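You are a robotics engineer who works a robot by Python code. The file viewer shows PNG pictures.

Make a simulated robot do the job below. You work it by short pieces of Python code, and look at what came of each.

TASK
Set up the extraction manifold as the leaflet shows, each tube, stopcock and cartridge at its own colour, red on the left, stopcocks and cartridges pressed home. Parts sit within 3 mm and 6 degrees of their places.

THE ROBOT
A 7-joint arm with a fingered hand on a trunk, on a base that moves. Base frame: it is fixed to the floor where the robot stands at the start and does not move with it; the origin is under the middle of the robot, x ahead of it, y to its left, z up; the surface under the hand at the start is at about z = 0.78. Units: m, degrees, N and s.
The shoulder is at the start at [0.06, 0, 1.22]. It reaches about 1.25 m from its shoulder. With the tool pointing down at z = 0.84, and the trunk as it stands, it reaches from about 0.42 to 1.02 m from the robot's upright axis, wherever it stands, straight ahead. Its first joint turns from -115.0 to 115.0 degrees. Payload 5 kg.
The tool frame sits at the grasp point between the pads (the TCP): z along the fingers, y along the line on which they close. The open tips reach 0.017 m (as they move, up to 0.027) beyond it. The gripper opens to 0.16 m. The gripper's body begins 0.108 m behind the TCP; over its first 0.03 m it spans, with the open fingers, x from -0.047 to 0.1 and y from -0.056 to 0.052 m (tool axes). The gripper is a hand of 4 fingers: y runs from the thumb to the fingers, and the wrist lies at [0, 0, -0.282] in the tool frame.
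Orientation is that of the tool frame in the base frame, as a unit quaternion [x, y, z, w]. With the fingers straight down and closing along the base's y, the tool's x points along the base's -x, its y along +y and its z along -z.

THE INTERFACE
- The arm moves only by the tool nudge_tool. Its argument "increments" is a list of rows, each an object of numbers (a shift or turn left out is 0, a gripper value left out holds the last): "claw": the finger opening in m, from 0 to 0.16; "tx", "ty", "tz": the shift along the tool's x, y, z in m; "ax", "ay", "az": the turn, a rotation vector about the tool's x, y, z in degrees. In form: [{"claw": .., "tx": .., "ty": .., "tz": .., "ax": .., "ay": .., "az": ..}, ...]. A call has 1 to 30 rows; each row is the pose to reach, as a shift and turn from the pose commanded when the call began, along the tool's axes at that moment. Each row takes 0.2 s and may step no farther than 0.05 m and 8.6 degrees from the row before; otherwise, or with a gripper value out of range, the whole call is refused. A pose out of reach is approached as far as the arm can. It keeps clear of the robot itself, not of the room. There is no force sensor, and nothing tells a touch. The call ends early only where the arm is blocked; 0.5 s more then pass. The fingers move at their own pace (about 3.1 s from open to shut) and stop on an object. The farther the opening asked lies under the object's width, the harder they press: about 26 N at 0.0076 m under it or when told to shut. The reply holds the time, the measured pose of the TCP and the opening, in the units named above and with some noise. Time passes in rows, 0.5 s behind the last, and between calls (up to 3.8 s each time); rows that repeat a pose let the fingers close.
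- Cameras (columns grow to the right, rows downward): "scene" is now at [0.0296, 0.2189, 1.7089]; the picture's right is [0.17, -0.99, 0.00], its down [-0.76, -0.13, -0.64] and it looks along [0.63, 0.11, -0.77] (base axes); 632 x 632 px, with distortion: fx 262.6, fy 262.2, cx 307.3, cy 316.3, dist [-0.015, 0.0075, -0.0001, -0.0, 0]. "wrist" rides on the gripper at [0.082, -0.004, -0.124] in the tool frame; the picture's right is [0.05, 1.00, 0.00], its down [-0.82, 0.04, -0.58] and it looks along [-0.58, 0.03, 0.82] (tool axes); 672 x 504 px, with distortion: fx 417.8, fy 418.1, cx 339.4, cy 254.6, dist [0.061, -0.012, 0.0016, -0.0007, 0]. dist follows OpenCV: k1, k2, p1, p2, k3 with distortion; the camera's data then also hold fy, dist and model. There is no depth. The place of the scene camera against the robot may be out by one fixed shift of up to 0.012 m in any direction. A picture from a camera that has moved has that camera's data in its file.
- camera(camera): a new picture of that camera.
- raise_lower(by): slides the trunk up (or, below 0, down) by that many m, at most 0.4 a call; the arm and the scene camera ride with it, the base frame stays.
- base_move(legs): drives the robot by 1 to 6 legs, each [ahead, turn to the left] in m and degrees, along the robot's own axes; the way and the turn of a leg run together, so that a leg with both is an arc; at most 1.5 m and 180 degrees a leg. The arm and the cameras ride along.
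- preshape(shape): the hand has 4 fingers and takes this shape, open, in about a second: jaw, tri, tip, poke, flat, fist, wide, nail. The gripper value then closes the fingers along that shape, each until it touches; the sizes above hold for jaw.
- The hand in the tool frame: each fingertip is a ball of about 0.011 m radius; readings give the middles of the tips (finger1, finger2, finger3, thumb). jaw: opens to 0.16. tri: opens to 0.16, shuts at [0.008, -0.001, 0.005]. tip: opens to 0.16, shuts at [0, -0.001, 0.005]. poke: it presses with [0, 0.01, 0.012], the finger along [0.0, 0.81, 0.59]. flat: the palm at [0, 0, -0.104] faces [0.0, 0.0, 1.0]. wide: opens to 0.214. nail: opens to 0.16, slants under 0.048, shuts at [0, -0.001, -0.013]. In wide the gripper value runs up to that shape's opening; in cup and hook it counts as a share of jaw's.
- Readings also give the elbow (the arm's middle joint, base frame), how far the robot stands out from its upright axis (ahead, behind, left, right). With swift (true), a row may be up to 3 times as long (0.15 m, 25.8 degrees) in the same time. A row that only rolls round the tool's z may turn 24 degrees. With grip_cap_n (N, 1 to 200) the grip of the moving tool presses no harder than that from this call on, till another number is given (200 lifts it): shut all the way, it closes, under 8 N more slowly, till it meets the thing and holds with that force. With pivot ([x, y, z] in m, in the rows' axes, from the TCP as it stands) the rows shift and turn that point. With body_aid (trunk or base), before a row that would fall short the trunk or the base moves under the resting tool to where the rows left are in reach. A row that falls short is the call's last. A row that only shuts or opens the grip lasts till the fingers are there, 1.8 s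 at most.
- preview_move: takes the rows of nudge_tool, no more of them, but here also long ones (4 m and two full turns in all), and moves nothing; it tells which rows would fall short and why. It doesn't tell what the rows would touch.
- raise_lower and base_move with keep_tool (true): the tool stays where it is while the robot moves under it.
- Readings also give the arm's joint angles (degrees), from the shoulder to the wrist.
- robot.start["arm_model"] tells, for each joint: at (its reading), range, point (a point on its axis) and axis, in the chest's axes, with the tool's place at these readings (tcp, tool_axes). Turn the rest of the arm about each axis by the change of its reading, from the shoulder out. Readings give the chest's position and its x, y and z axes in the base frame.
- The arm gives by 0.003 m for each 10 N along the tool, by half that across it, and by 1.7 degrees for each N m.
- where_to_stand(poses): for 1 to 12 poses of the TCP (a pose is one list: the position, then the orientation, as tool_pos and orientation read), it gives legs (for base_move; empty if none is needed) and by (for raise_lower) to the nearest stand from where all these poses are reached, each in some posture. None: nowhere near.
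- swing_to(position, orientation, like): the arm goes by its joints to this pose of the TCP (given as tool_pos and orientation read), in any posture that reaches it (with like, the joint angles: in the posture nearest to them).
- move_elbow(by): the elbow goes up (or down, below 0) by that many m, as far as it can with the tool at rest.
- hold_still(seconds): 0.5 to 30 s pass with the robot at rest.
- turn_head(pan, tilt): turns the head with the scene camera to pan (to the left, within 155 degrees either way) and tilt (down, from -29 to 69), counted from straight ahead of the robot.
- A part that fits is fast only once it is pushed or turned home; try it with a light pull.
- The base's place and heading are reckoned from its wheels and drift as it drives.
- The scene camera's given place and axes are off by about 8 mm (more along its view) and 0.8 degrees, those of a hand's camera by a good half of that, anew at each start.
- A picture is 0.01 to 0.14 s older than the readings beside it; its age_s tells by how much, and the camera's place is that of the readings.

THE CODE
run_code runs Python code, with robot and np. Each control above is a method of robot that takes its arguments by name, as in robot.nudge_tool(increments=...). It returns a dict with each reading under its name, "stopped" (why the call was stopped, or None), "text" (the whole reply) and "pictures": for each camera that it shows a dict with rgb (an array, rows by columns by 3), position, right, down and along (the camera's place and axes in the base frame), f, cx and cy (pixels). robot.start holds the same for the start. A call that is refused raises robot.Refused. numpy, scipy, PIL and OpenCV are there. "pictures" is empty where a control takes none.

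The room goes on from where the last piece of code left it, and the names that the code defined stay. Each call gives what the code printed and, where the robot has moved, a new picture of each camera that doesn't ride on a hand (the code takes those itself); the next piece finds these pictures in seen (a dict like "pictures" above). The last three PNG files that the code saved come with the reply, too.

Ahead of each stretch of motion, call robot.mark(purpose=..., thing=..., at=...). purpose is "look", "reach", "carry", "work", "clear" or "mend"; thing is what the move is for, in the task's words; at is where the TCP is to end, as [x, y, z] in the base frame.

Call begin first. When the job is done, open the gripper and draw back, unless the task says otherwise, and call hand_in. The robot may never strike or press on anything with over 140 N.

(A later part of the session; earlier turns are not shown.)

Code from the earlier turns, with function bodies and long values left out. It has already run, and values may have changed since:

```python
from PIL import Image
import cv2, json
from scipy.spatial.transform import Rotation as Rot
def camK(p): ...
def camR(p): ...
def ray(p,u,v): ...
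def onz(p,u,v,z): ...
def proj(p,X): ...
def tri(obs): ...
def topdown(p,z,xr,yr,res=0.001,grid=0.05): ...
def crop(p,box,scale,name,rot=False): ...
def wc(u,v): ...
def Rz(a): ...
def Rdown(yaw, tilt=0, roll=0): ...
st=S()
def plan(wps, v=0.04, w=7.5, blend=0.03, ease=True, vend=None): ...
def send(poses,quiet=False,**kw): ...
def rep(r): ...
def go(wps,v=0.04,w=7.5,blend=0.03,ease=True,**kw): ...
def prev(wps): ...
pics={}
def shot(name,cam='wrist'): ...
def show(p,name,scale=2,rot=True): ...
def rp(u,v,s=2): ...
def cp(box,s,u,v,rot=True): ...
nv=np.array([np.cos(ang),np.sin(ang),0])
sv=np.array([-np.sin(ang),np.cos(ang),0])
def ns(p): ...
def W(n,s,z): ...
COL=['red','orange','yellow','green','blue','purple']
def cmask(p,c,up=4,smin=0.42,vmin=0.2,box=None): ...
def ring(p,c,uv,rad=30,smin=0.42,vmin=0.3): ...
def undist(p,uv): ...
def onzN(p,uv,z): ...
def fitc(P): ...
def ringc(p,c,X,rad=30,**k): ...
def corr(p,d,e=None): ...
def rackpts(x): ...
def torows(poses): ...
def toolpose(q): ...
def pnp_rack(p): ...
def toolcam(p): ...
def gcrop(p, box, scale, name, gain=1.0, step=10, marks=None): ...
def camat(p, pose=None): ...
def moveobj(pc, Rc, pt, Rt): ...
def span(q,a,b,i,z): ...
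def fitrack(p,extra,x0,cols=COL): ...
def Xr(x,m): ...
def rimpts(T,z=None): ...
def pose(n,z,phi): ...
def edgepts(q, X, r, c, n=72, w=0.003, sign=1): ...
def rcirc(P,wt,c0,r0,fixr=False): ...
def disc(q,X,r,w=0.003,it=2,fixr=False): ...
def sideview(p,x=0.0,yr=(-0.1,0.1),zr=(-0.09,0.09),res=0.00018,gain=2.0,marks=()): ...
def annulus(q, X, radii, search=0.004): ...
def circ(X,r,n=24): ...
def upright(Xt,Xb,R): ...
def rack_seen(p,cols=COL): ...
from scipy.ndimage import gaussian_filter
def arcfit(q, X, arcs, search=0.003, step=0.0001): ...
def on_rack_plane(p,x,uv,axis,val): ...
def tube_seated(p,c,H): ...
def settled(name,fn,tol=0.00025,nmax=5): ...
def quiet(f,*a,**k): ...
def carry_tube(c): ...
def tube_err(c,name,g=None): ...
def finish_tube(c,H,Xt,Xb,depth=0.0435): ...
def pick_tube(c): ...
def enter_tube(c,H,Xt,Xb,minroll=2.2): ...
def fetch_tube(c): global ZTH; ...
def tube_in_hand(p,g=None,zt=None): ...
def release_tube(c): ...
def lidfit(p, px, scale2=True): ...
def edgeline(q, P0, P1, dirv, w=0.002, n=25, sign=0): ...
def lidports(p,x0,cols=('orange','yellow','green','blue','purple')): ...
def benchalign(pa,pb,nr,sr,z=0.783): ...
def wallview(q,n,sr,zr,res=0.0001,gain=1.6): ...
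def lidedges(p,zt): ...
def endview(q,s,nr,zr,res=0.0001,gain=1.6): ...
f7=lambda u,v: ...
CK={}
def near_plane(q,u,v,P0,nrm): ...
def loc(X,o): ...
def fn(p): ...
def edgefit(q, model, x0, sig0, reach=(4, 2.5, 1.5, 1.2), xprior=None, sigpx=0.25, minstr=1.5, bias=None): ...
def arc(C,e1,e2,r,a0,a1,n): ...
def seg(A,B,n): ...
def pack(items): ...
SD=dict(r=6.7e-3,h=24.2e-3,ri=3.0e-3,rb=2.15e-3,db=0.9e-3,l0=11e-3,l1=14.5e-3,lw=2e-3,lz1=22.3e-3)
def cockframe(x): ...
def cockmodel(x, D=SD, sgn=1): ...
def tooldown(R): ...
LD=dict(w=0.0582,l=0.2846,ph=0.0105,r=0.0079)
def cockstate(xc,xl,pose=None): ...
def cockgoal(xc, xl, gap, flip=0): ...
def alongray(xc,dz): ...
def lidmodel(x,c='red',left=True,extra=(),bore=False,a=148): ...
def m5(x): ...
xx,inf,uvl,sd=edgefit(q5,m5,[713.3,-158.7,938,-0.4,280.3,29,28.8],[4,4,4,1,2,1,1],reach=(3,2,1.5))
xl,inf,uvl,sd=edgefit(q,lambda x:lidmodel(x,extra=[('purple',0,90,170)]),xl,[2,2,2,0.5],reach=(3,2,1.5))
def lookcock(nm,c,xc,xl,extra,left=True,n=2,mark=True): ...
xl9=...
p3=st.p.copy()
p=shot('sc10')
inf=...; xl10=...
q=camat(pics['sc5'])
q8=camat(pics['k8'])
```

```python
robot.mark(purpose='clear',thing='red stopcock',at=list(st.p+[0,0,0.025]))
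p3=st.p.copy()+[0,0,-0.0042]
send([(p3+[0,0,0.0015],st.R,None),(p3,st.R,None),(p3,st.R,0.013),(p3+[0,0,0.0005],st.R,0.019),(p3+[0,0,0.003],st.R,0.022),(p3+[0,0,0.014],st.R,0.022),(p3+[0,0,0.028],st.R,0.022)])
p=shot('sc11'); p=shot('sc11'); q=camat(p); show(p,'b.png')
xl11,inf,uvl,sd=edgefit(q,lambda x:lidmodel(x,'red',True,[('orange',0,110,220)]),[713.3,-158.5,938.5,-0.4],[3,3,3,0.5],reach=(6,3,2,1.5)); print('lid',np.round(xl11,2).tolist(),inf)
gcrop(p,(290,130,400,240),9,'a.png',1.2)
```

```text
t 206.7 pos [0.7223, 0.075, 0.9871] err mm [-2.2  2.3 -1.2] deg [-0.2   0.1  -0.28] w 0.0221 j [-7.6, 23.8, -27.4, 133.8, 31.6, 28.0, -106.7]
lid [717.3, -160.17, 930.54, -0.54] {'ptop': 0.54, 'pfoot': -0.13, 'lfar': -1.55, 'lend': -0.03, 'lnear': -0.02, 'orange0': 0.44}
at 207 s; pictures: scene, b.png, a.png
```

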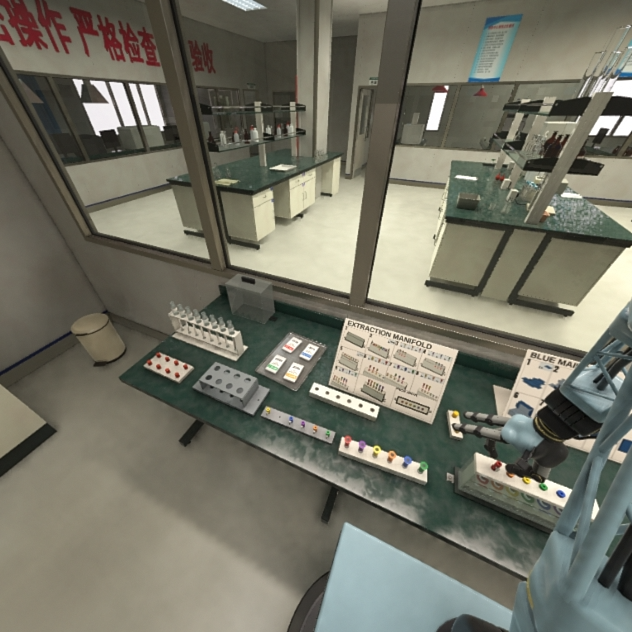

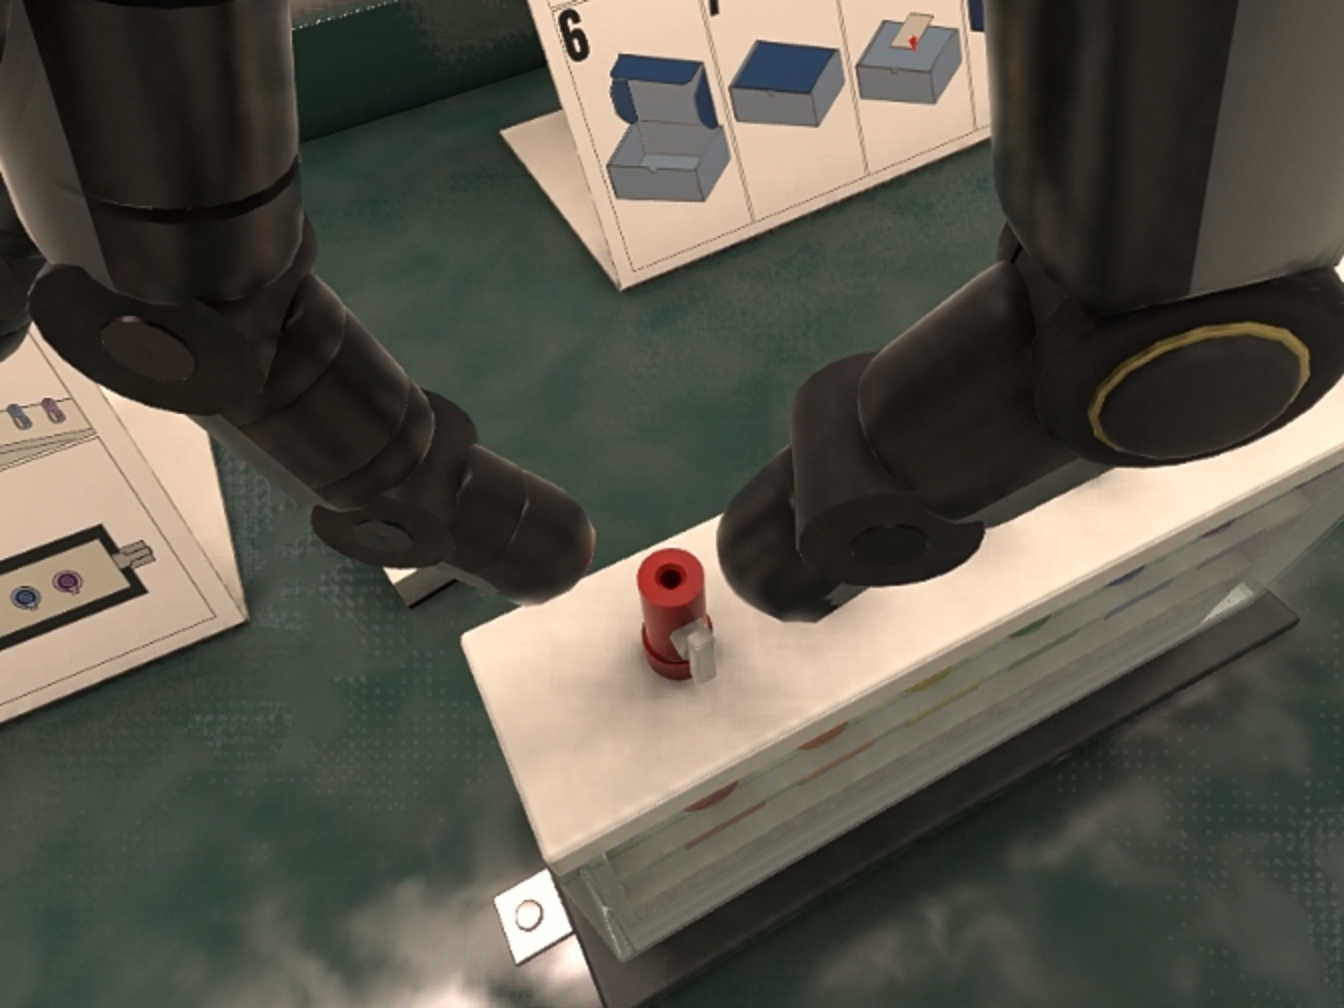

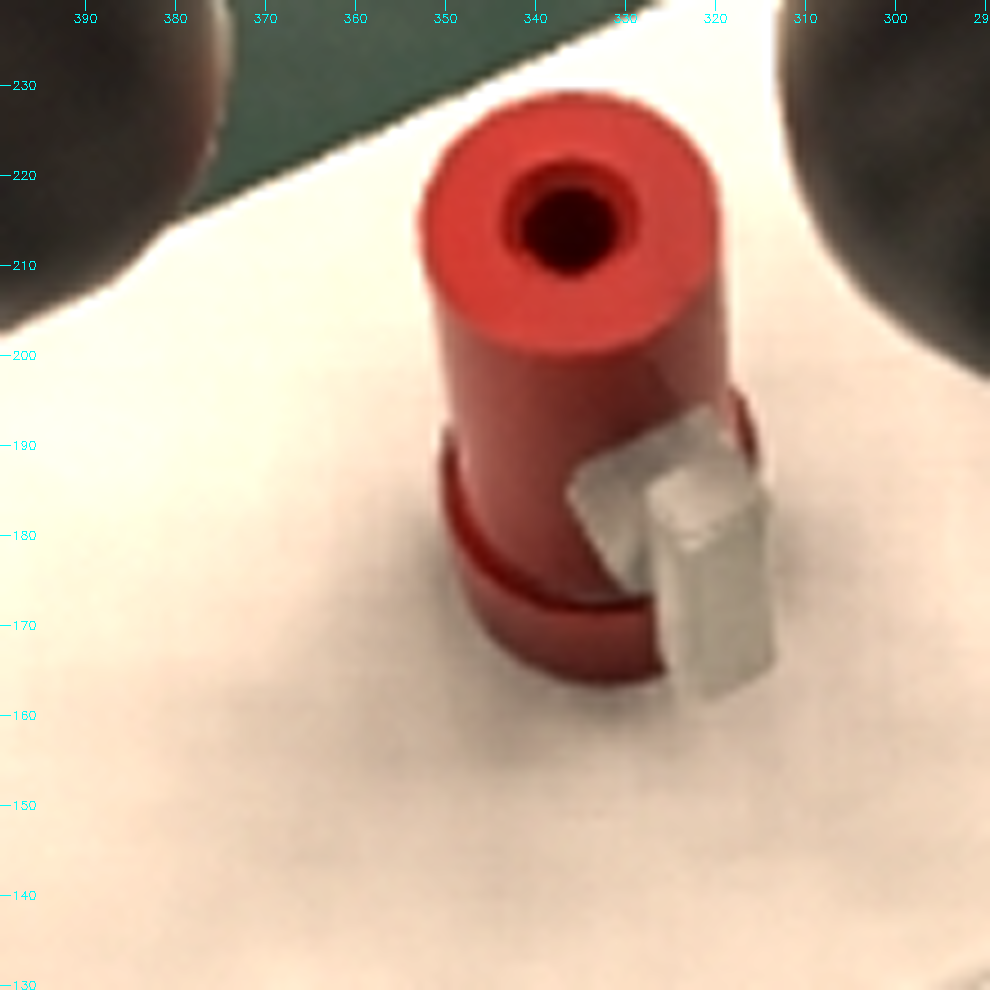

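```python
def lidmodel(x,c='red',feat=('ptop','pfoot','lfar','lend'),extra=(),a=148,near=(0.135,-0.09),far=(0.137,0.128)):
    C=W(*(x[:3]*1e-3)); en=Rz(x[3]).apply(nv); es=Rz(x[3]).apply(sv); ez=np.array([0,0,1.]); i=COL.index(c); M=C-es*(2.5-i)*0.0381-ez*LD['ph']
    P=lambda k:C-es*(COL.index(k)-i)*0.0381; it=[]; sg=1 if a<250 else -1
    if 'ptop' in feat: it+=[('ptop',arc(C,en,es,LD['r'],a-80,a+15,20))]
    if 'pfoot' in feat: it+=[('pfoot',arc(C-ez*LD['ph'],en,es,LD['r'],a-60,a+(70 if 'wide' in feat else 10),24))]
    if 'pbore' in feat: it+=[('pbore',arc(C-ez*0.0009,en,es,0.00215,a+60,a+300,12))]
    if 'lfar' in feat: it+=[('lfar',seg(M+sg*en*LD['wf']+es*far[0],M+sg*en*LD['wf']+es*far[1],10))]
    if 'lend' in feat: it+=[('lend',seg(M+es*LD['l']/2+en*0.026-ez*0.0005,M+es*LD['l']/2-en*0.026-ez*0.0005,10))]
    it+=[('lnear',seg(M-sg*en*LD['wn']+es*near[0]-ez*0.0009,M-sg*en*LD['wn']+es*near[1]-ez*0.0009,20))]
    for k,top,a0,a1 in extra: it+=[(k+str(top),arc(P(k)-ez*(0 if top else LD['ph']),en,es,LD['r'],a0,a1,14))]
    return pack(it)
xl11,inf,uvl,sd=edgefit(q,lambda x:lidmodel(x,'red',('pfoot','lfar','lend'),far=(0.137,0.12)),[713.5,-158.5,939,-0.5],[3,3,3,0.5],reach=(4,2.5,1.5)); print('lid',np.round(xl11,2).tolist(),inf,np.round(sd,2))
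def seated(x,xl_):
    C=W(*(xl_[:3]*1e-3)); ez=np.array([0,0,1.]); T=C+W(x[0]*1e-3,x[1]*1e-3,x[2]*1e-3); a=150; r=x[3]*1e-3
    return pack([('far',arc(T,nv,sv,r,a+140,a+220,20)),('near',arc(T,nv,sv,r,a-30,a+30,14)),('l',arc(T,nv,sv,r,a-110,a-80,8)),('r',arc(T,nv,sv,r,a+85,a+115,8)),('foot',arc(C,nv,sv,x[4]*1e-3,a-80,a,14)),('csk',arc(T,nv,sv,x[5]*1e-3,a+100,a+260,12))])
xs,inf,uvs,sd=edgefit(q,lambda x:seated(x,xl11),[0,0,24,6.7,6.7,3],[0.001,1,2,0.5,0.5,0.3],reach=(2.5,1.5,1)); print(np.round(xs,2),inf)
Ct=st.R.inv().apply(W(*(xl11[:3]*1e-3))+[0,0,0.024]-st.p)*1e3
xc,inf,uvc,sd=edgefit(toolcam(p),cockmodel,[*Ct,*tooldown(st.R),-30],[3,3,3,3,3,10],reach=(2,1.5,1.2)); print(np.round(Ct,2),np.round(tooldown(st.R),2),np.round(xc,2),inf); cockstate(xc,xl11)
gcrop(p,(290,130,400,240),9,'a.png',1.2,marks=np.vstack([uvl,uvc]))
d=onz(q,*cp((290,130,400,240),9,703,503),xl11[2]*1e-3+0.024-0.0046)-W(*(xl11[:3]*1e-3)); print(np.hypot(*d[:2]),np.degrees(np.arctan2(-d@sv,-d@nv)))
```

```text
lid [714.32, -158.85, 941.28, -0.54] {'pfoot': 0.06, 'lfar': -0.08, 'lend': 0.65, 'lnear': -0.03} [0.09 0.07 0.23 0.03]
[-0.   -1.28 23.82  6.5   6.04  2.84] {'far': -0.18, 'near': -0.22, 'l': 0.44, 'r': 0.62, 'foot': -0.06, 'csk': 0.04}
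[-3.44 -0.05 23.08] [ 3.76 -0.2 ] [ -7.39  -1.06  29.12   2.78   2.98 -27.42] {'far': -0.14, 'near': -0.13, 'csk': -0.04, 'bore': -0.13, 'side': -0.3, 'foot': -0.09, 'levL': -0.51, 'levR': 0.27, 'levB': 0.76}
top [ 3.1 -2.5 17.9] foot [ 2.1 -1.5 -6.1] tip [  1.9  -1.2 -13.1] handle -2.0
0.013372208787942234 7.0686921847542905
at 207 s; pictures: a.png
```

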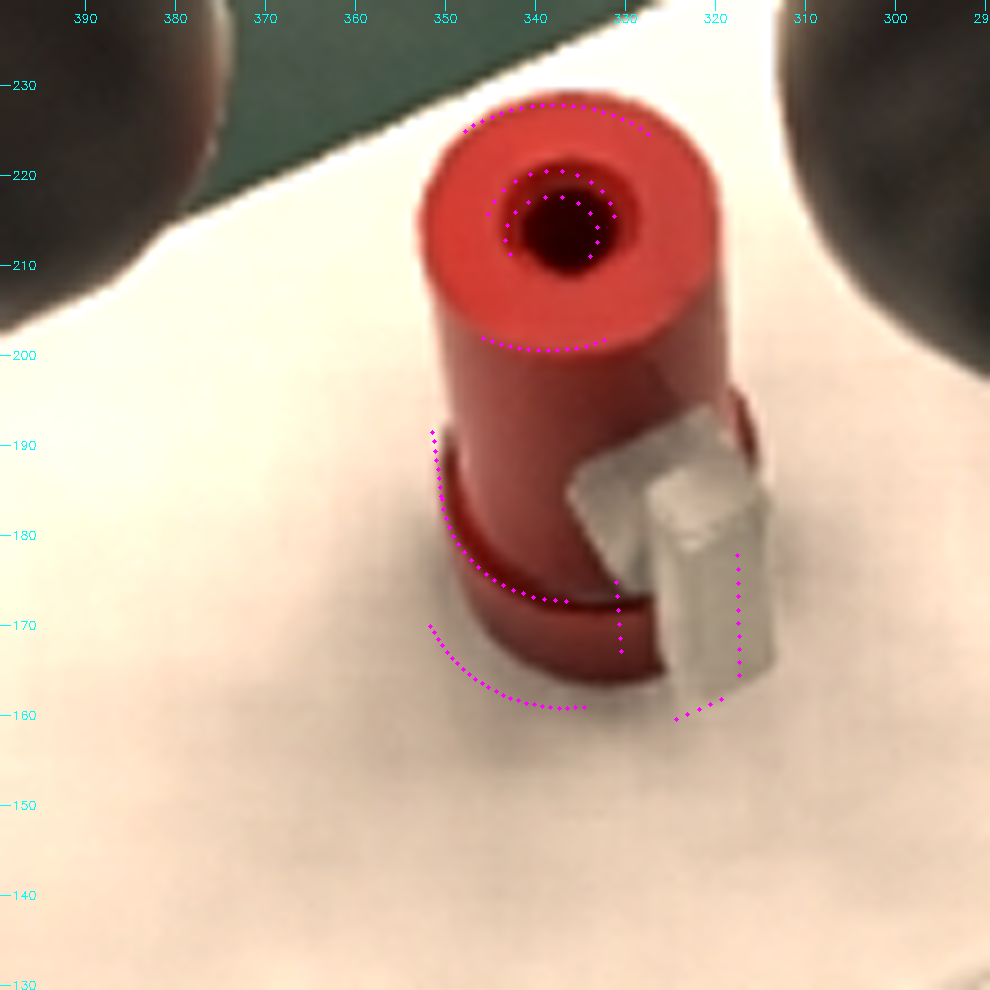

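```python
def coarse(q,model,x0,rng=4.0,step=0.25,axes=(0,1),cap=18):
    im=gaussian_filter(q['rgb'].astype(np.float32),(0.7,0.7,0)); x0=np.array(x0,float)
    P,T,G=model(x0); uv=proj(q,P); d=proj(q,P+T*1e-4)-uv; d/=np.linalg.norm(d,axis=1)[:,None]; nr=np.stack([-d[:,1],d[:,0]],1)
    J=[]
    for a in axes: y=x0.copy(); y[a]+=1; J.append(proj(q,model(y)[0])-uv)
    g=np.arange(-rng,rng+1e-9,step); A,B=np.meshgrid(g,g,indexing='ij'); U=uv[None]+A.ravel()[:,None,None]*J[0][None]+B.ravel()[:,None,None]*J[1][None]
    s=[cv2.remap(im,(U[...,0]+k*nr[:,0]).astype(np.float32),(U[...,1]+k*nr[:,1]).astype(np.float32),cv2.INTER_LINEAR,borderMode=cv2.BORDER_REPLICATE) for k in (-0.5,0.5)]
    m=np.linalg.norm(s[0]-s[1],axis=2); sc=(cap*np.tanh(m/cap/1.5)).mean(1); i=sc.argmax()
    y=x0.copy(); y[axes[0]]+=A.ravel()[i]; y[axes[1]]+=B.ravel()[i]; return y
def fitlid(p,c,x0,sig=(3,3,2,0.4),rng=4.0,**kw):
    q=camat(p); m=lambda x:lidmodel(x,c,**kw); y=coarse(q,m,x0,rng)
    return edgefit(q,m,y,sig,reach=(2,1.5,1.2),xprior=np.r_[y[:2],x0[2:]])
xl11,inf,uvl,sd=fitlid(p,'red',[713.5,-158.5,939,-0.5],feat=('pfoot','lfar','lend'),far=(0.137,0.12)); print('lid',np.round(xl11,2).tolist(),inf,np.round(sd,2))
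xs,inf,uvs,sd=edgefit(q,lambda x:seated(x,xl11),[0,0,24,6.7,6.7,3],[0.001,1,2,0.5,0.5,0.3],reach=(2,1.5,1)); print(np.round(xs,2),inf)
Ct=st.R.inv().apply(W(*(xl11[:3]*1e-3))+[0,0,0.024]-st.p)*1e3
xc,inf,uvc,sd=edgefit(toolcam(p),cockmodel,[*Ct,*tooldown(st.R),-30],[3,3,3,3,3,10],reach=(1.5,1.2)); print(np.round(Ct,2),np.round(tooldown(st.R),2),np.round(xc,2),inf); cockstate(xc,xl11)
gcrop(p,(290,130,400,240),9,'a.png',1.2,marks=np.vstack([uvl,uvc]))
d=onz(q,*cp((290,130,400,240),9,703,503),xl11[2]*1e-3+0.024-0.0046)-W(*(xl11[:3]*1e-3)); print(np.hypot(*d[:2]),np.degrees(np.arctan2(-d@sv,-d@nv)))
```

```text
lid [714.29, -161.07, 941.43, -0.54] {'pfoot': 0.01, 'lfar': 0.03, 'lend': 0.01, 'lnear': 0.04} [0.07 0.02 0.15 0.02]
[-0.   -0.03 23.19  6.73  7.04  3.12] {'far': -0.02, 'near': -0.05, 'l': 0.0, 'r': 0.02, 'foot': -0.03, 'csk': 0.02}
[-4.52 -1.98 22.8 ] [ 3.76 -0.2 ] [ -4.82  -2.02  24.04   3.06  -0.37 -29.49] {'far': -0.03, 'near': -0.09, 'csk': -0.34, 'bore': 0.11, 'side': -0.18, 'foot': -0.09, 'levL': -0.65, 'levR': 0.29, 'levB': 0.46}
top [ 0.3 -0.1 22.8] foot [ 0.5  0.1 -1.2] tip [ 0.5  0.2 -8.2] handle -0.1
0.013312917586391453 -2.612886629595946
at 207 s; pictures: a.png
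```

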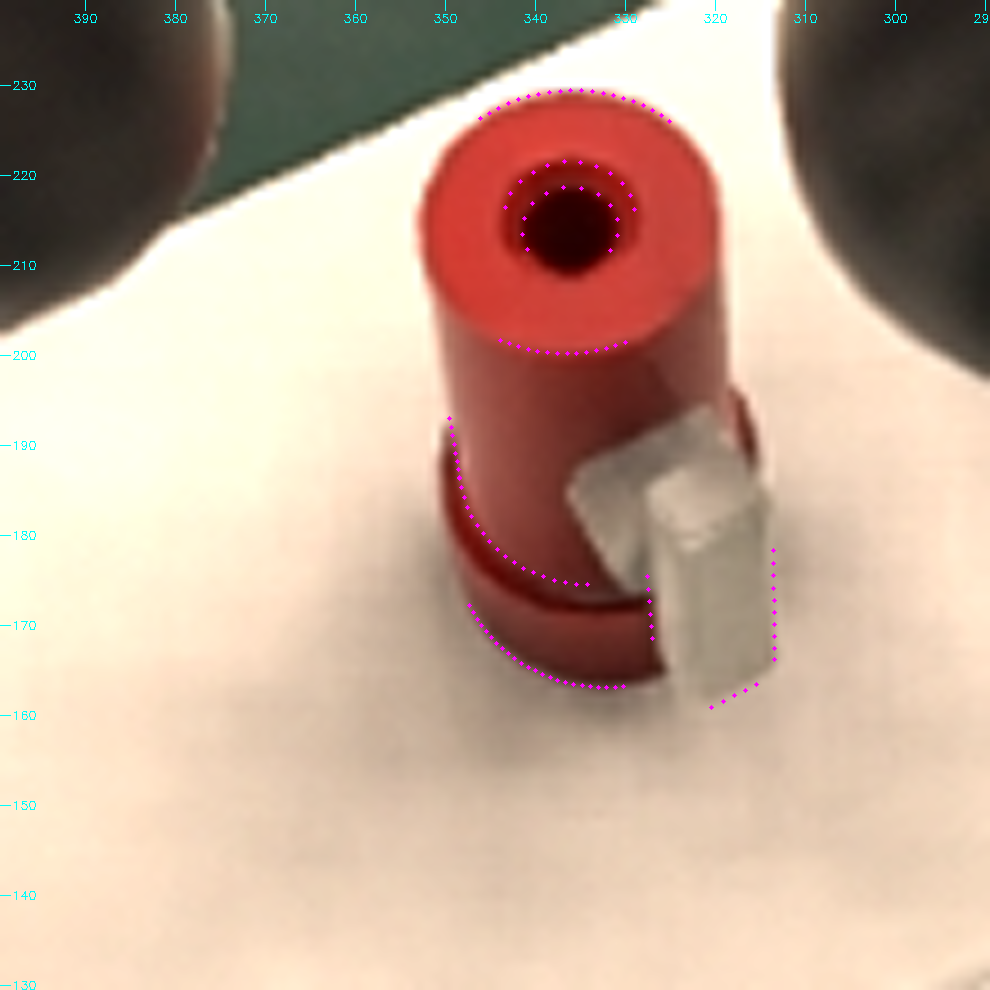

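```python
SD.update(r=6.73e-3,ri=3.08e-3,h=23.8e-3,lz1=22.0e-3,l0=10.6e-3)
CKZ=0.8226
CK={c:(v+W(-0.0017,0.0011,0))*[1,1,0]+[0,0,CKZ] for c,v in CK.items()}
RSp=Rdown(18.3+2.2-32)*Rot.from_rotvec([-2.5,0,0],degrees=True)
GT=np.array([0.0005,-0.0003,-0.0005])
def hover_cock(c,R=None,via=None):
    R=RSp if R is None else R
    tgt=CK[c]-R.apply(GT); robot.mark(purpose='reach',thing=c+' stopcock',at=list(tgt)); s0=st.p@sv
    wps=via if via is not None else [(W(0.705,max(s0+0.06,-0.10),0.998),R,0.022),(tgt+W(0.004,-0.07,0.085),R,0.022)]
    go(wps+[(tgt+[0,0,0.024],R,0.022,0.03)],v=0.046,blend=0.04)
    out={}
    def fn(p): out['a']=annulus(camat(p),CK[c],[0.0067,0.003],0.005); print(' ',ns(out['a'][0]),round(out['a'][1],3),round(out['a'][2],2)); return out['a'][0]
    p,X=settled('h_'+c,fn,0.0003); assert abs(out['a'][1]-1)<0.035 and out['a'][2]>1.0
    return p,X
def grab_cock(c,X,R=None):
    R=RSp if R is None else R
    tgt=X-R.apply(GT)
    send([(tgt+[0,0,0.016],R,None),(tgt+[0,0,0.007],R,None),(tgt+[0,0,0.002],R,None),(tgt,R,None)])
    p=shot('g0_'+c); p=shot('g0_'+c); a=annulus(toolcam(p),GT,[0.0067,0.003],0.004); print('before',a)
    assert np.abs(a[0][:2]).max()<0.0022
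    r=send([(st.p,st.R,0.004)],grip_cap_n=8); print(r['fingertips'])
    p=shot('g1_'+c); return p
p,X=hover_cock('orange'); show(p,'a.png')
```

```text
t 210.3 pos [0.5295, 0.5628, 0.846] err mm [ 0.3 -0.9 -0.1] deg [-0.08  0.03 -0.09] w 0.0219 j [-60.8, 45.7, -19.4, 117.6, 42.8, 21.4, -54.0]
  [0.6785 0.3698 0.8226] 1.001 1.62
  [0.6785 0.3698 0.8226] 1.0 1.62
at 210 s; pictures: scene, a.png
```

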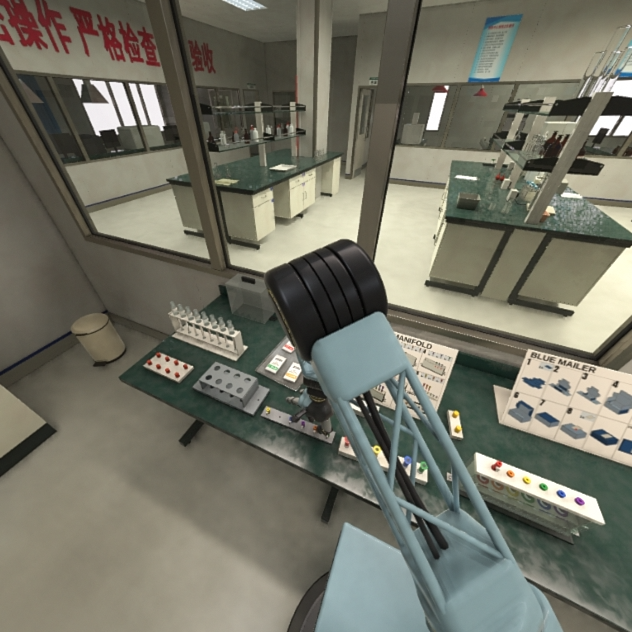

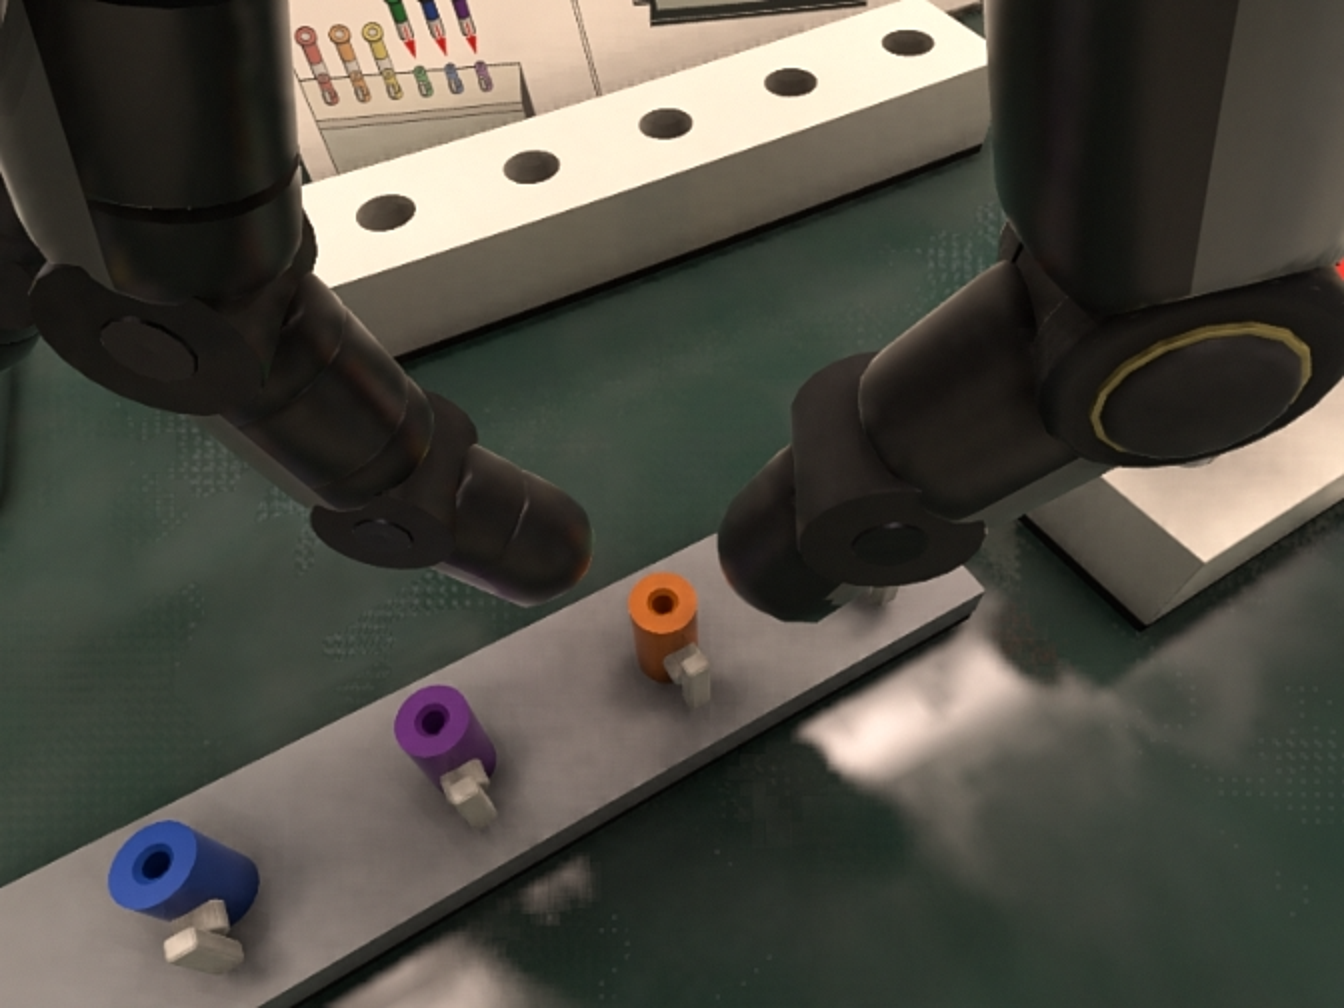

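```python
p=grab_cock('orange',X)
xg0=edgefit(toolcam(pics['g0_orange']),cockmodel,coarse(toolcam(pics['g0_orange']),cockmodel,[0.5,0,-0.5,*tooldown(RSp),-32],2.5),[3,3,1,3,3,10],reach=(1.5,1.2))[0]; print(np.round(xg0,2))
def fitcock(p,x0,sig=(1.5,3,1.5,3,3,10),rng=2.0):
    TC=toolcam(p); y=coarse(TC,cockmodel,x0,rng,0.2)
    return edgefit(TC,cockmodel,y,sig,reach=(2.5,1.5,1.2),xprior=np.r_[x0[0],y[1],x0[2:]])
xg,inf,uvc,sd=fitcock(p,np.r_[xg0[0],1,xg0[2]-1.5,3,-0.3,-30]); print(np.round(xg,2),inf)
assert 0.007<st.last['width']<0.014
lv=Rz(-0.5).apply(sv); PORT={c:W(0.7133,-0.1592,0.9392)-lv*i*0.0381 for i,c in enumerate(COL)}
def xl_of(c): return np.r_[ns(PORT[c])*1e3,-0.5]
def carry_cock(c,xg,via=None):
    xe=xg.copy(); xe[:3]+=[-0.6,0.4,-0.5]; xe[3]=3.8; xe[4]=-0.3
    hov,Rh=cockgoal(xe,xl_of(c),0.0165)
    robot.mark(purpose='carry',thing=c+' stopcock',at=list(hov-[0,0,0.0165]))
    p0=st.p.copy(); R0_=st.R
    wps=via(hov,Rh) if via else [(p0+[0,0,0.022],R0_,None,0.012),(p0+W(0.004,-0.03,0.085),R0_,None),(W(0.708,-0.06,1.008),Rh,None),(hov*[1,1,0]+[0,0,1.006],Rh,None)]
    go(wps+[(hov,Rh,None,0.012)],v=0.046,blend=0.025,grip_cap_n=20); print(st.last['fingertips'])
    return xe
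xe=carry_cock('orange',xg)
p=shot('p1_orange'); p=shot('p1_orange'); show(p,'a.png')
```

```text
t 211.4 pos [0.5286, 0.5638, 0.8223] err mm [-0.1 -0.6  0.2] deg [-0.08  0.03 -0.09] w 0.0219 j [-59.1, 47.9, -17.0, 116.8, 43.7, 19.3, -54.9]
before (array([ 0.00052141, -0.00136931, -0.0005    ]), np.float64(0.9995722289527073), np.float64(1.7223467561294505))
t 212.9 pos [0.5285, 0.5641, 0.8223] err mm [-0.2 -0.3  0.2] deg [-0.08  0.03 -0.09] w 0.0096 j [-59.1, 47.9, -17.0, 116.8, 43.8, 19.3, -54.9]
[[0.0297, 0.1121, -0.0047], [-0.0003, 0.0131, 0.0057], [-0.0298, 0.1068, -0.0011], [-0.0006, -0.0181, 0.0041]]
[-3.000e-02 -1.330e+00  5.200e-01  2.590e+00 -1.300e-01 -3.157e+01]
[ -0.97   0.18  -0.36   4.3   -0.18 -29.44] {'far': -0.05, 'near': -0.06, 'csk': -0.16, 'bore': 0.17, 'side': -0.13, 'foot': -0.19, 'levL': -0.37, 'levR': 0.11, 'levB': 1.05}
t 217.2 pos [0.7352, 0.0359, 0.979] err mm [-2.  -0.5  0.4] deg [-0.23  0.23 -0.18] w 0.0092 j [-3.4, 26.1, -28.5, 131.8, 33.7, 29.3, -113.6]
[[0.0299, 0.0937, 0.0045], [-0.0003, 0.0131, 0.0057], [-0.0292, 0.0952, 0.0036], [0.0002, -0.0159, 0.0028]]
at 217 s; pictures: scene, a.png
```

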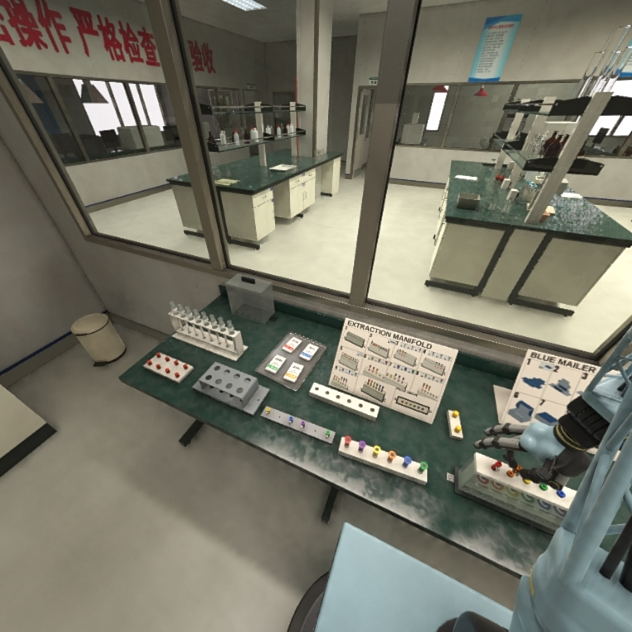

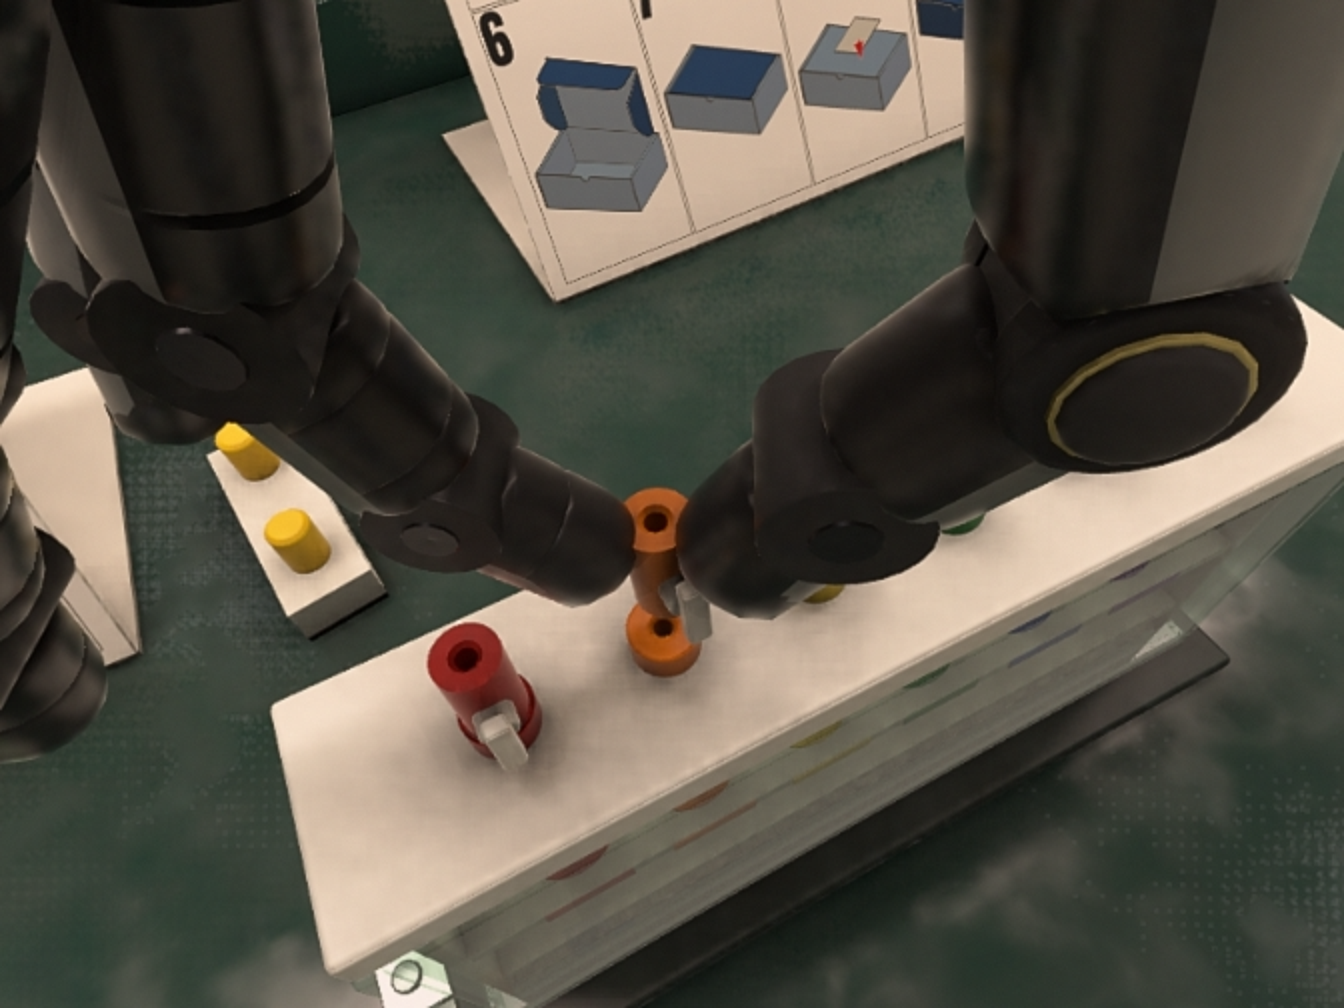

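```python
def lidkw(c,high):
    i=COL.index(c); f=['pfoot','ptop']+(['pbore','wide'] if high else [])
    if i<=2: f+=['lend','lfar']
    ex=[(COL[k],0,222,275) for k in range(max(0,i-2),i)]
    sc=(2.5-i)*0.0381
    return dict(feat=f,extra=ex,near=(min(0.135,sc+0.07),max(-0.135,sc-0.17)),far=(0.137,0.120))
def lookcock(nm,c,xc,xl,high=False,n=2,rng=4.0,kw=None,fit=None):
    for k in range(n): p=shot(nm)
    xl,inf,uvl,sd=fitlid(p,c,xl,rng=rng,**(kw or lidkw(c,high))); print('lid',np.round(xl,2).tolist(),inf)
    xc,inf,uvc,sd=(fit or fitcock)(p,xc); print('part',np.round(xc,2).tolist(),inf)
    cockstate(xc,xl)
    Image.fromarray(np.hstack([gcrop(p,(305,155,375,270),9,None,1.4),gcrop(p,(305,155,375,270),9,None,1.4,marks=np.vstack([uvl,uvc]))])).save('a.png')
    return xc,xl,uvl
xc1,xl1,uvl=lookcock('p1_orange','orange',xe,xl_of('orange'),True,1)
gcrop(pics['p1_orange'],(0,0,560,300),2.4,'b.png',1.0,step=50,marks=uvl) if False else None
im=pics['p1_orange']['rgb'].copy(); im=cv2.resize(im,None,fx=2,fy=2)
for u,v in uvl: cv2.circle(im,(int(2*u+0.5),int(2*v+0.5)),1,(255,0,255),-1)
Image.fromarray(im[::-1,::-1]).save('b.png')
```

```text
lid [714.16, -196.02, 938.75, -0.73] {'ptop': 0.46, 'pfoot': -0.17, 'pbore': -0.51, 'lfar': -0.43, 'lend': -0.16, 'lnear': 0.08, 'red0': -0.17}
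part [-1.3, 0.59, -1.64, 5.97, 0.24, -28.75] {'far': -0.02, 'near': -0.01, 'csk': -0.08, 'bore': 0.14, 'side': 0.01, 'foot': -0.03, 'levL': -0.46, 'levR': 0.13, 'levB': 1.19}
top [-1.4 -1.2 41.5] foot [-2.1 -1.8 17.8] tip [-2.2 -2.  10.8] handle -0.5
at 217 s; pictures: a.png, b.png
```

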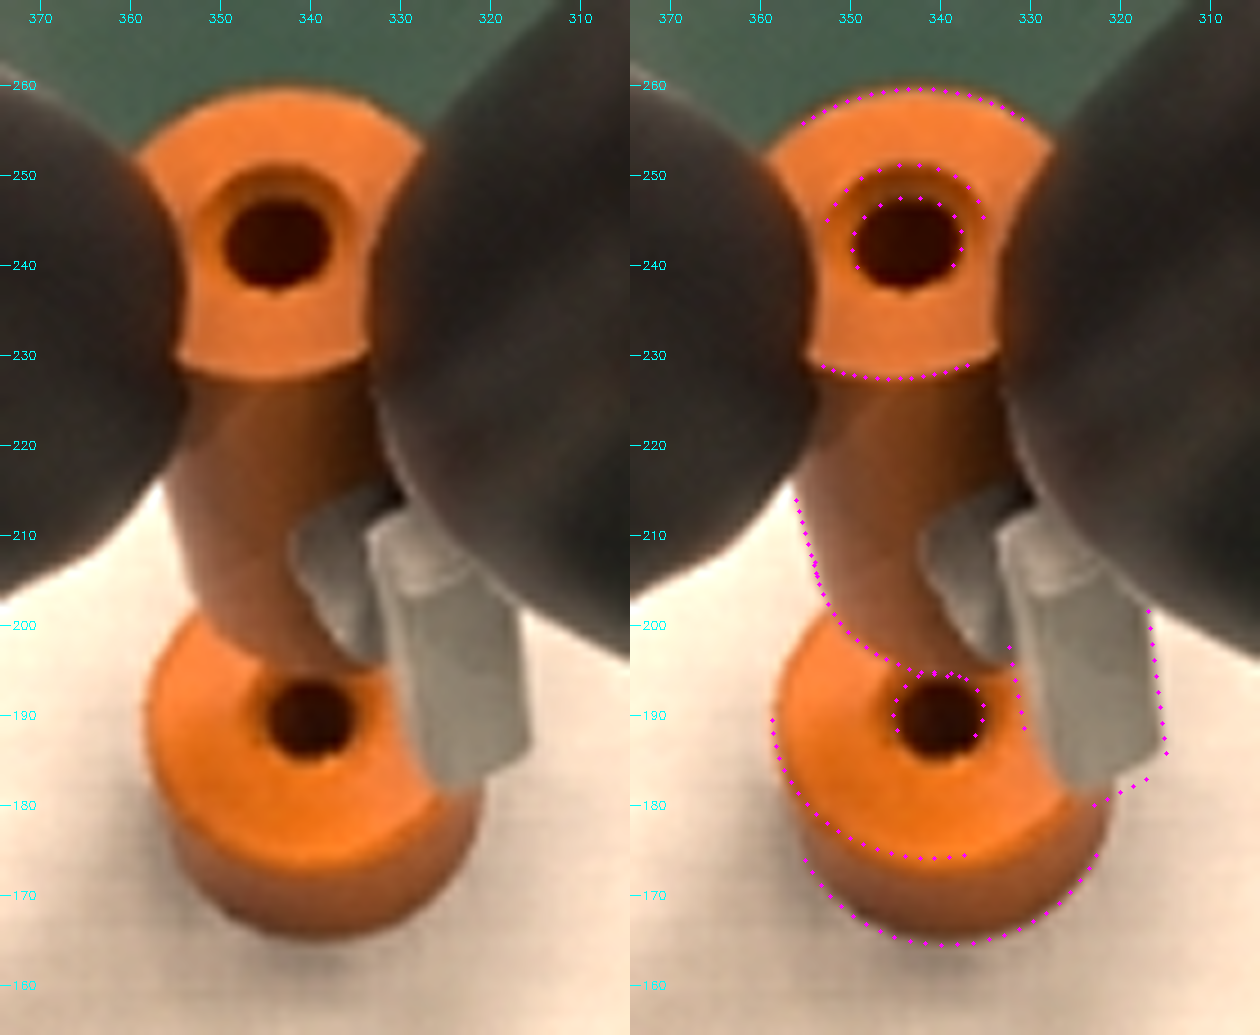

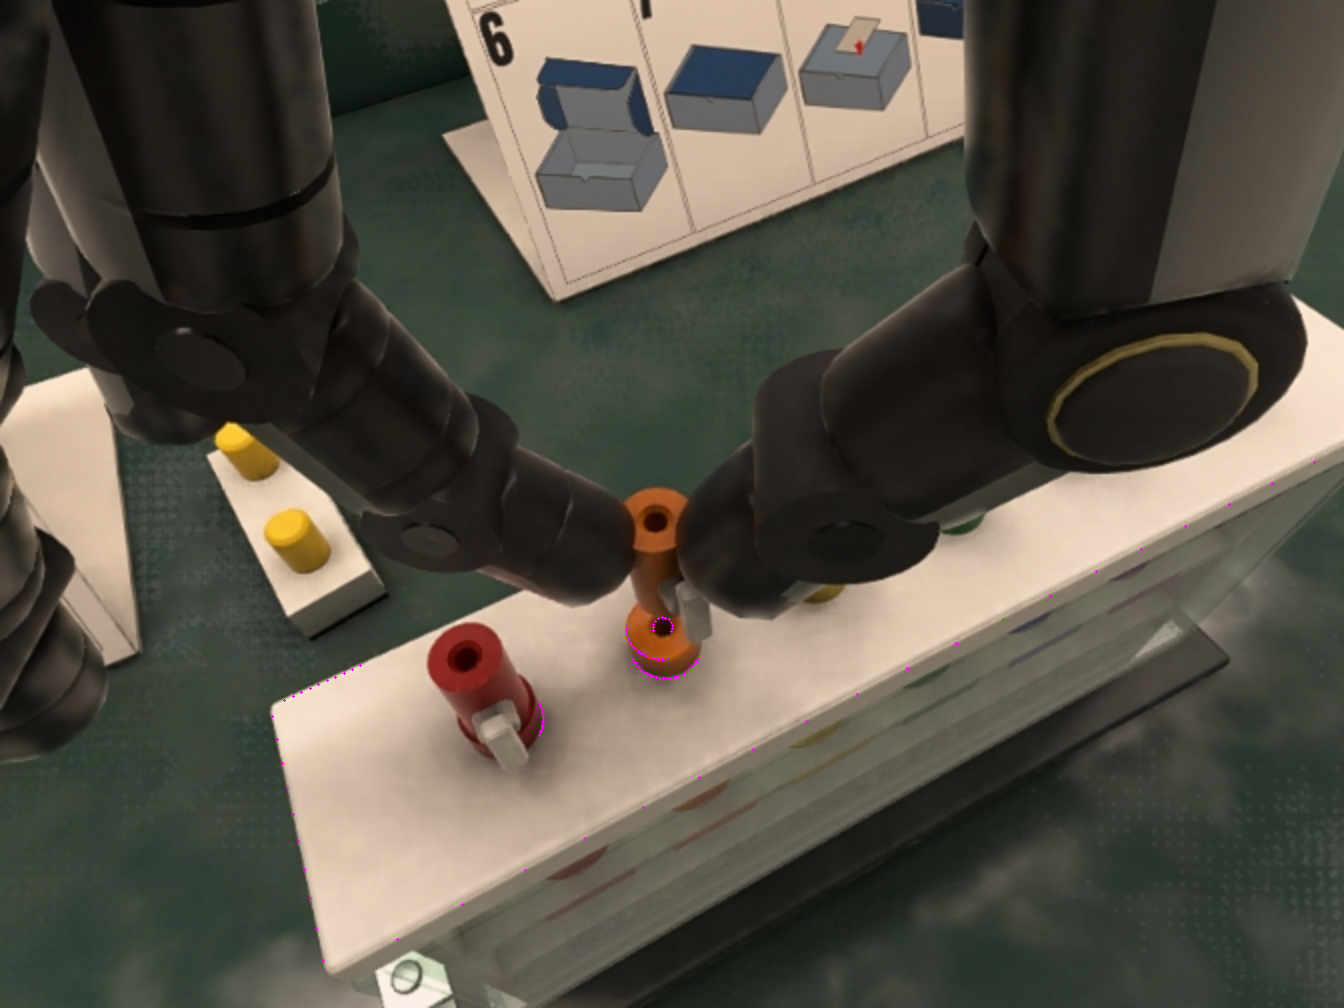

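```python
def approach_cock(c,xc,xl,gap=0.0098,**kw):
    g=cockgoal(xc,xl,gap)
    send([(g[0]+[0,0,0.0045],g[1],None),(g[0]+[0,0,0.0015],g[1],None),(g[0],g[1],None)])
    return lookcock('p2_'+c,c,xc,xl,**kw)
xc2,xl2,_=approach_cock('orange',xc1,xl1)
```

```text
t 218.2 pos [0.7365, 0.0375, 0.9698] err mm [-1.7 -0.5 -0.9] deg [ 0.03 -0.1   0.02] w 0.0092 j [0.5, 26.6, -25.3, 132.5, 38.8, 27.7, -119.9]
lid [714.26, -196.66, 939.71, -0.89] {'ptop': 0.88, 'pfoot': -0.18, 'lfar': -0.15, 'lend': -0.15, 'lnear': 0.22, 'red0': -0.17}
part [-1.56, 0.59, -1.28, 5.59, 0.07, -30.22] {'far': -0.05, 'near': -0.06, 'csk': -0.09, 'bore': 0.14, 'side': -0.2, 'foot': -0.19, 'levL': -0.14, 'levR': 0.33, 'levB': 1.14}
top [ 0.1  0.5 32.3] foot [0.3 0.6 8.5] tip [0.3 0.7 1.5] handle 1.6
at 218 s; pictures: scene, a.png
```

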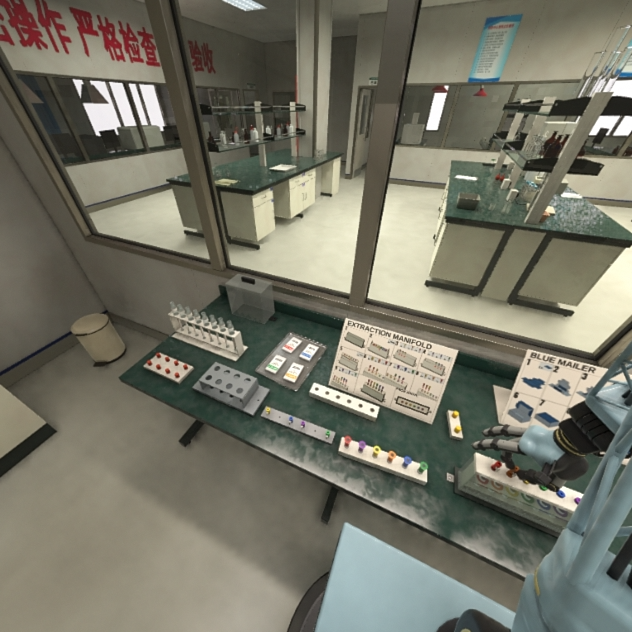

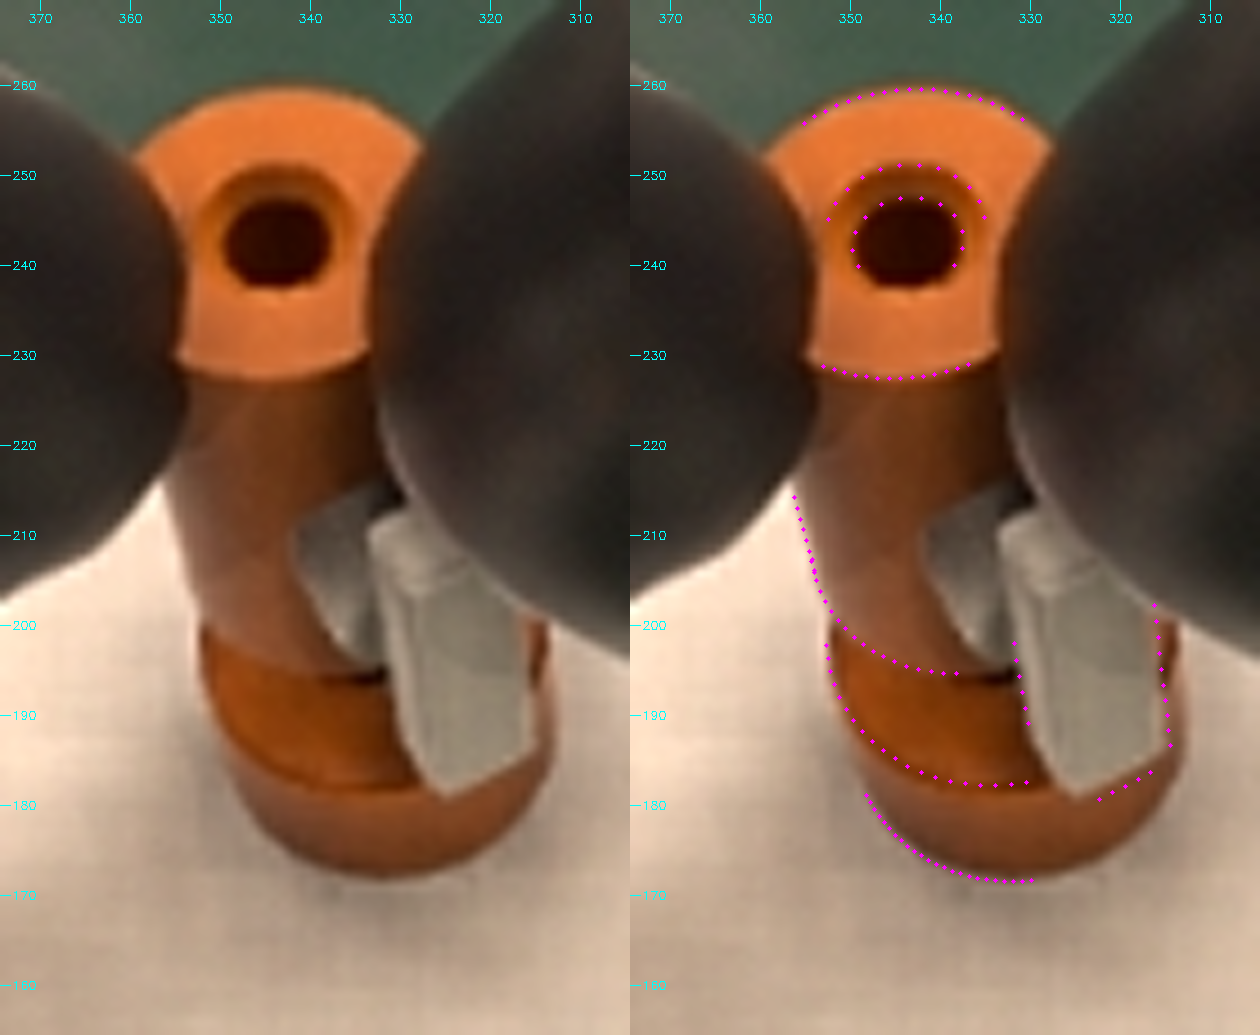

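```python
def enter_cock(c,xc,xl,**kw):
    top,foot,tip=cockstate(xc,xl); p1=st.p-tip*[1,1,0]; dz=foot[2]-0.002
    send([(p1+[0,0,-dz*f],st.R,None) for f in (0.15,0.4,0.7,1.0)])
    return lookcock('p3_'+c,c,xc,xl,**kw)
xc3,xl3,_=enter_cock('orange',xc2,xl2)
```

```text
top [ 0.1  0.5 32.3] foot [0.3 0.6 8.5] tip [0.3 0.7 1.5] handle 1.6
t 219.3 pos [0.7357, 0.0374, 0.9652] err mm [-2.4  0.2  1. ] deg [-0.08 -0.09  0.02] w 0.0096 j [1.2, 27.2, -24.4, 132.6, 39.5, 27.0, -120.8]
lid [713.85, -196.7, 939.34, -0.94] {'ptop': 0.71, 'pfoot': -0.29, 'lfar': -0.11, 'lend': -0.15, 'lnear': 0.2, 'red0': -0.29}
part [-1.81, 0.64, -1.03, 4.89, 2.04, -32.26] {'far': -0.02, 'near': -0.02, 'csk': -0.13, 'bore': 0.2, 'side': 0.12, 'foot': -0.19, 'levL': 0.01, 'levR': 0.01, 'levB': 0.23}
top [ 0.5 -0.1 25.9] foot [0.1 0.6 2.2] tip [-0.1  0.8 -4.8] handle 3.8
at 219 s; pictures: scene, a.png
```

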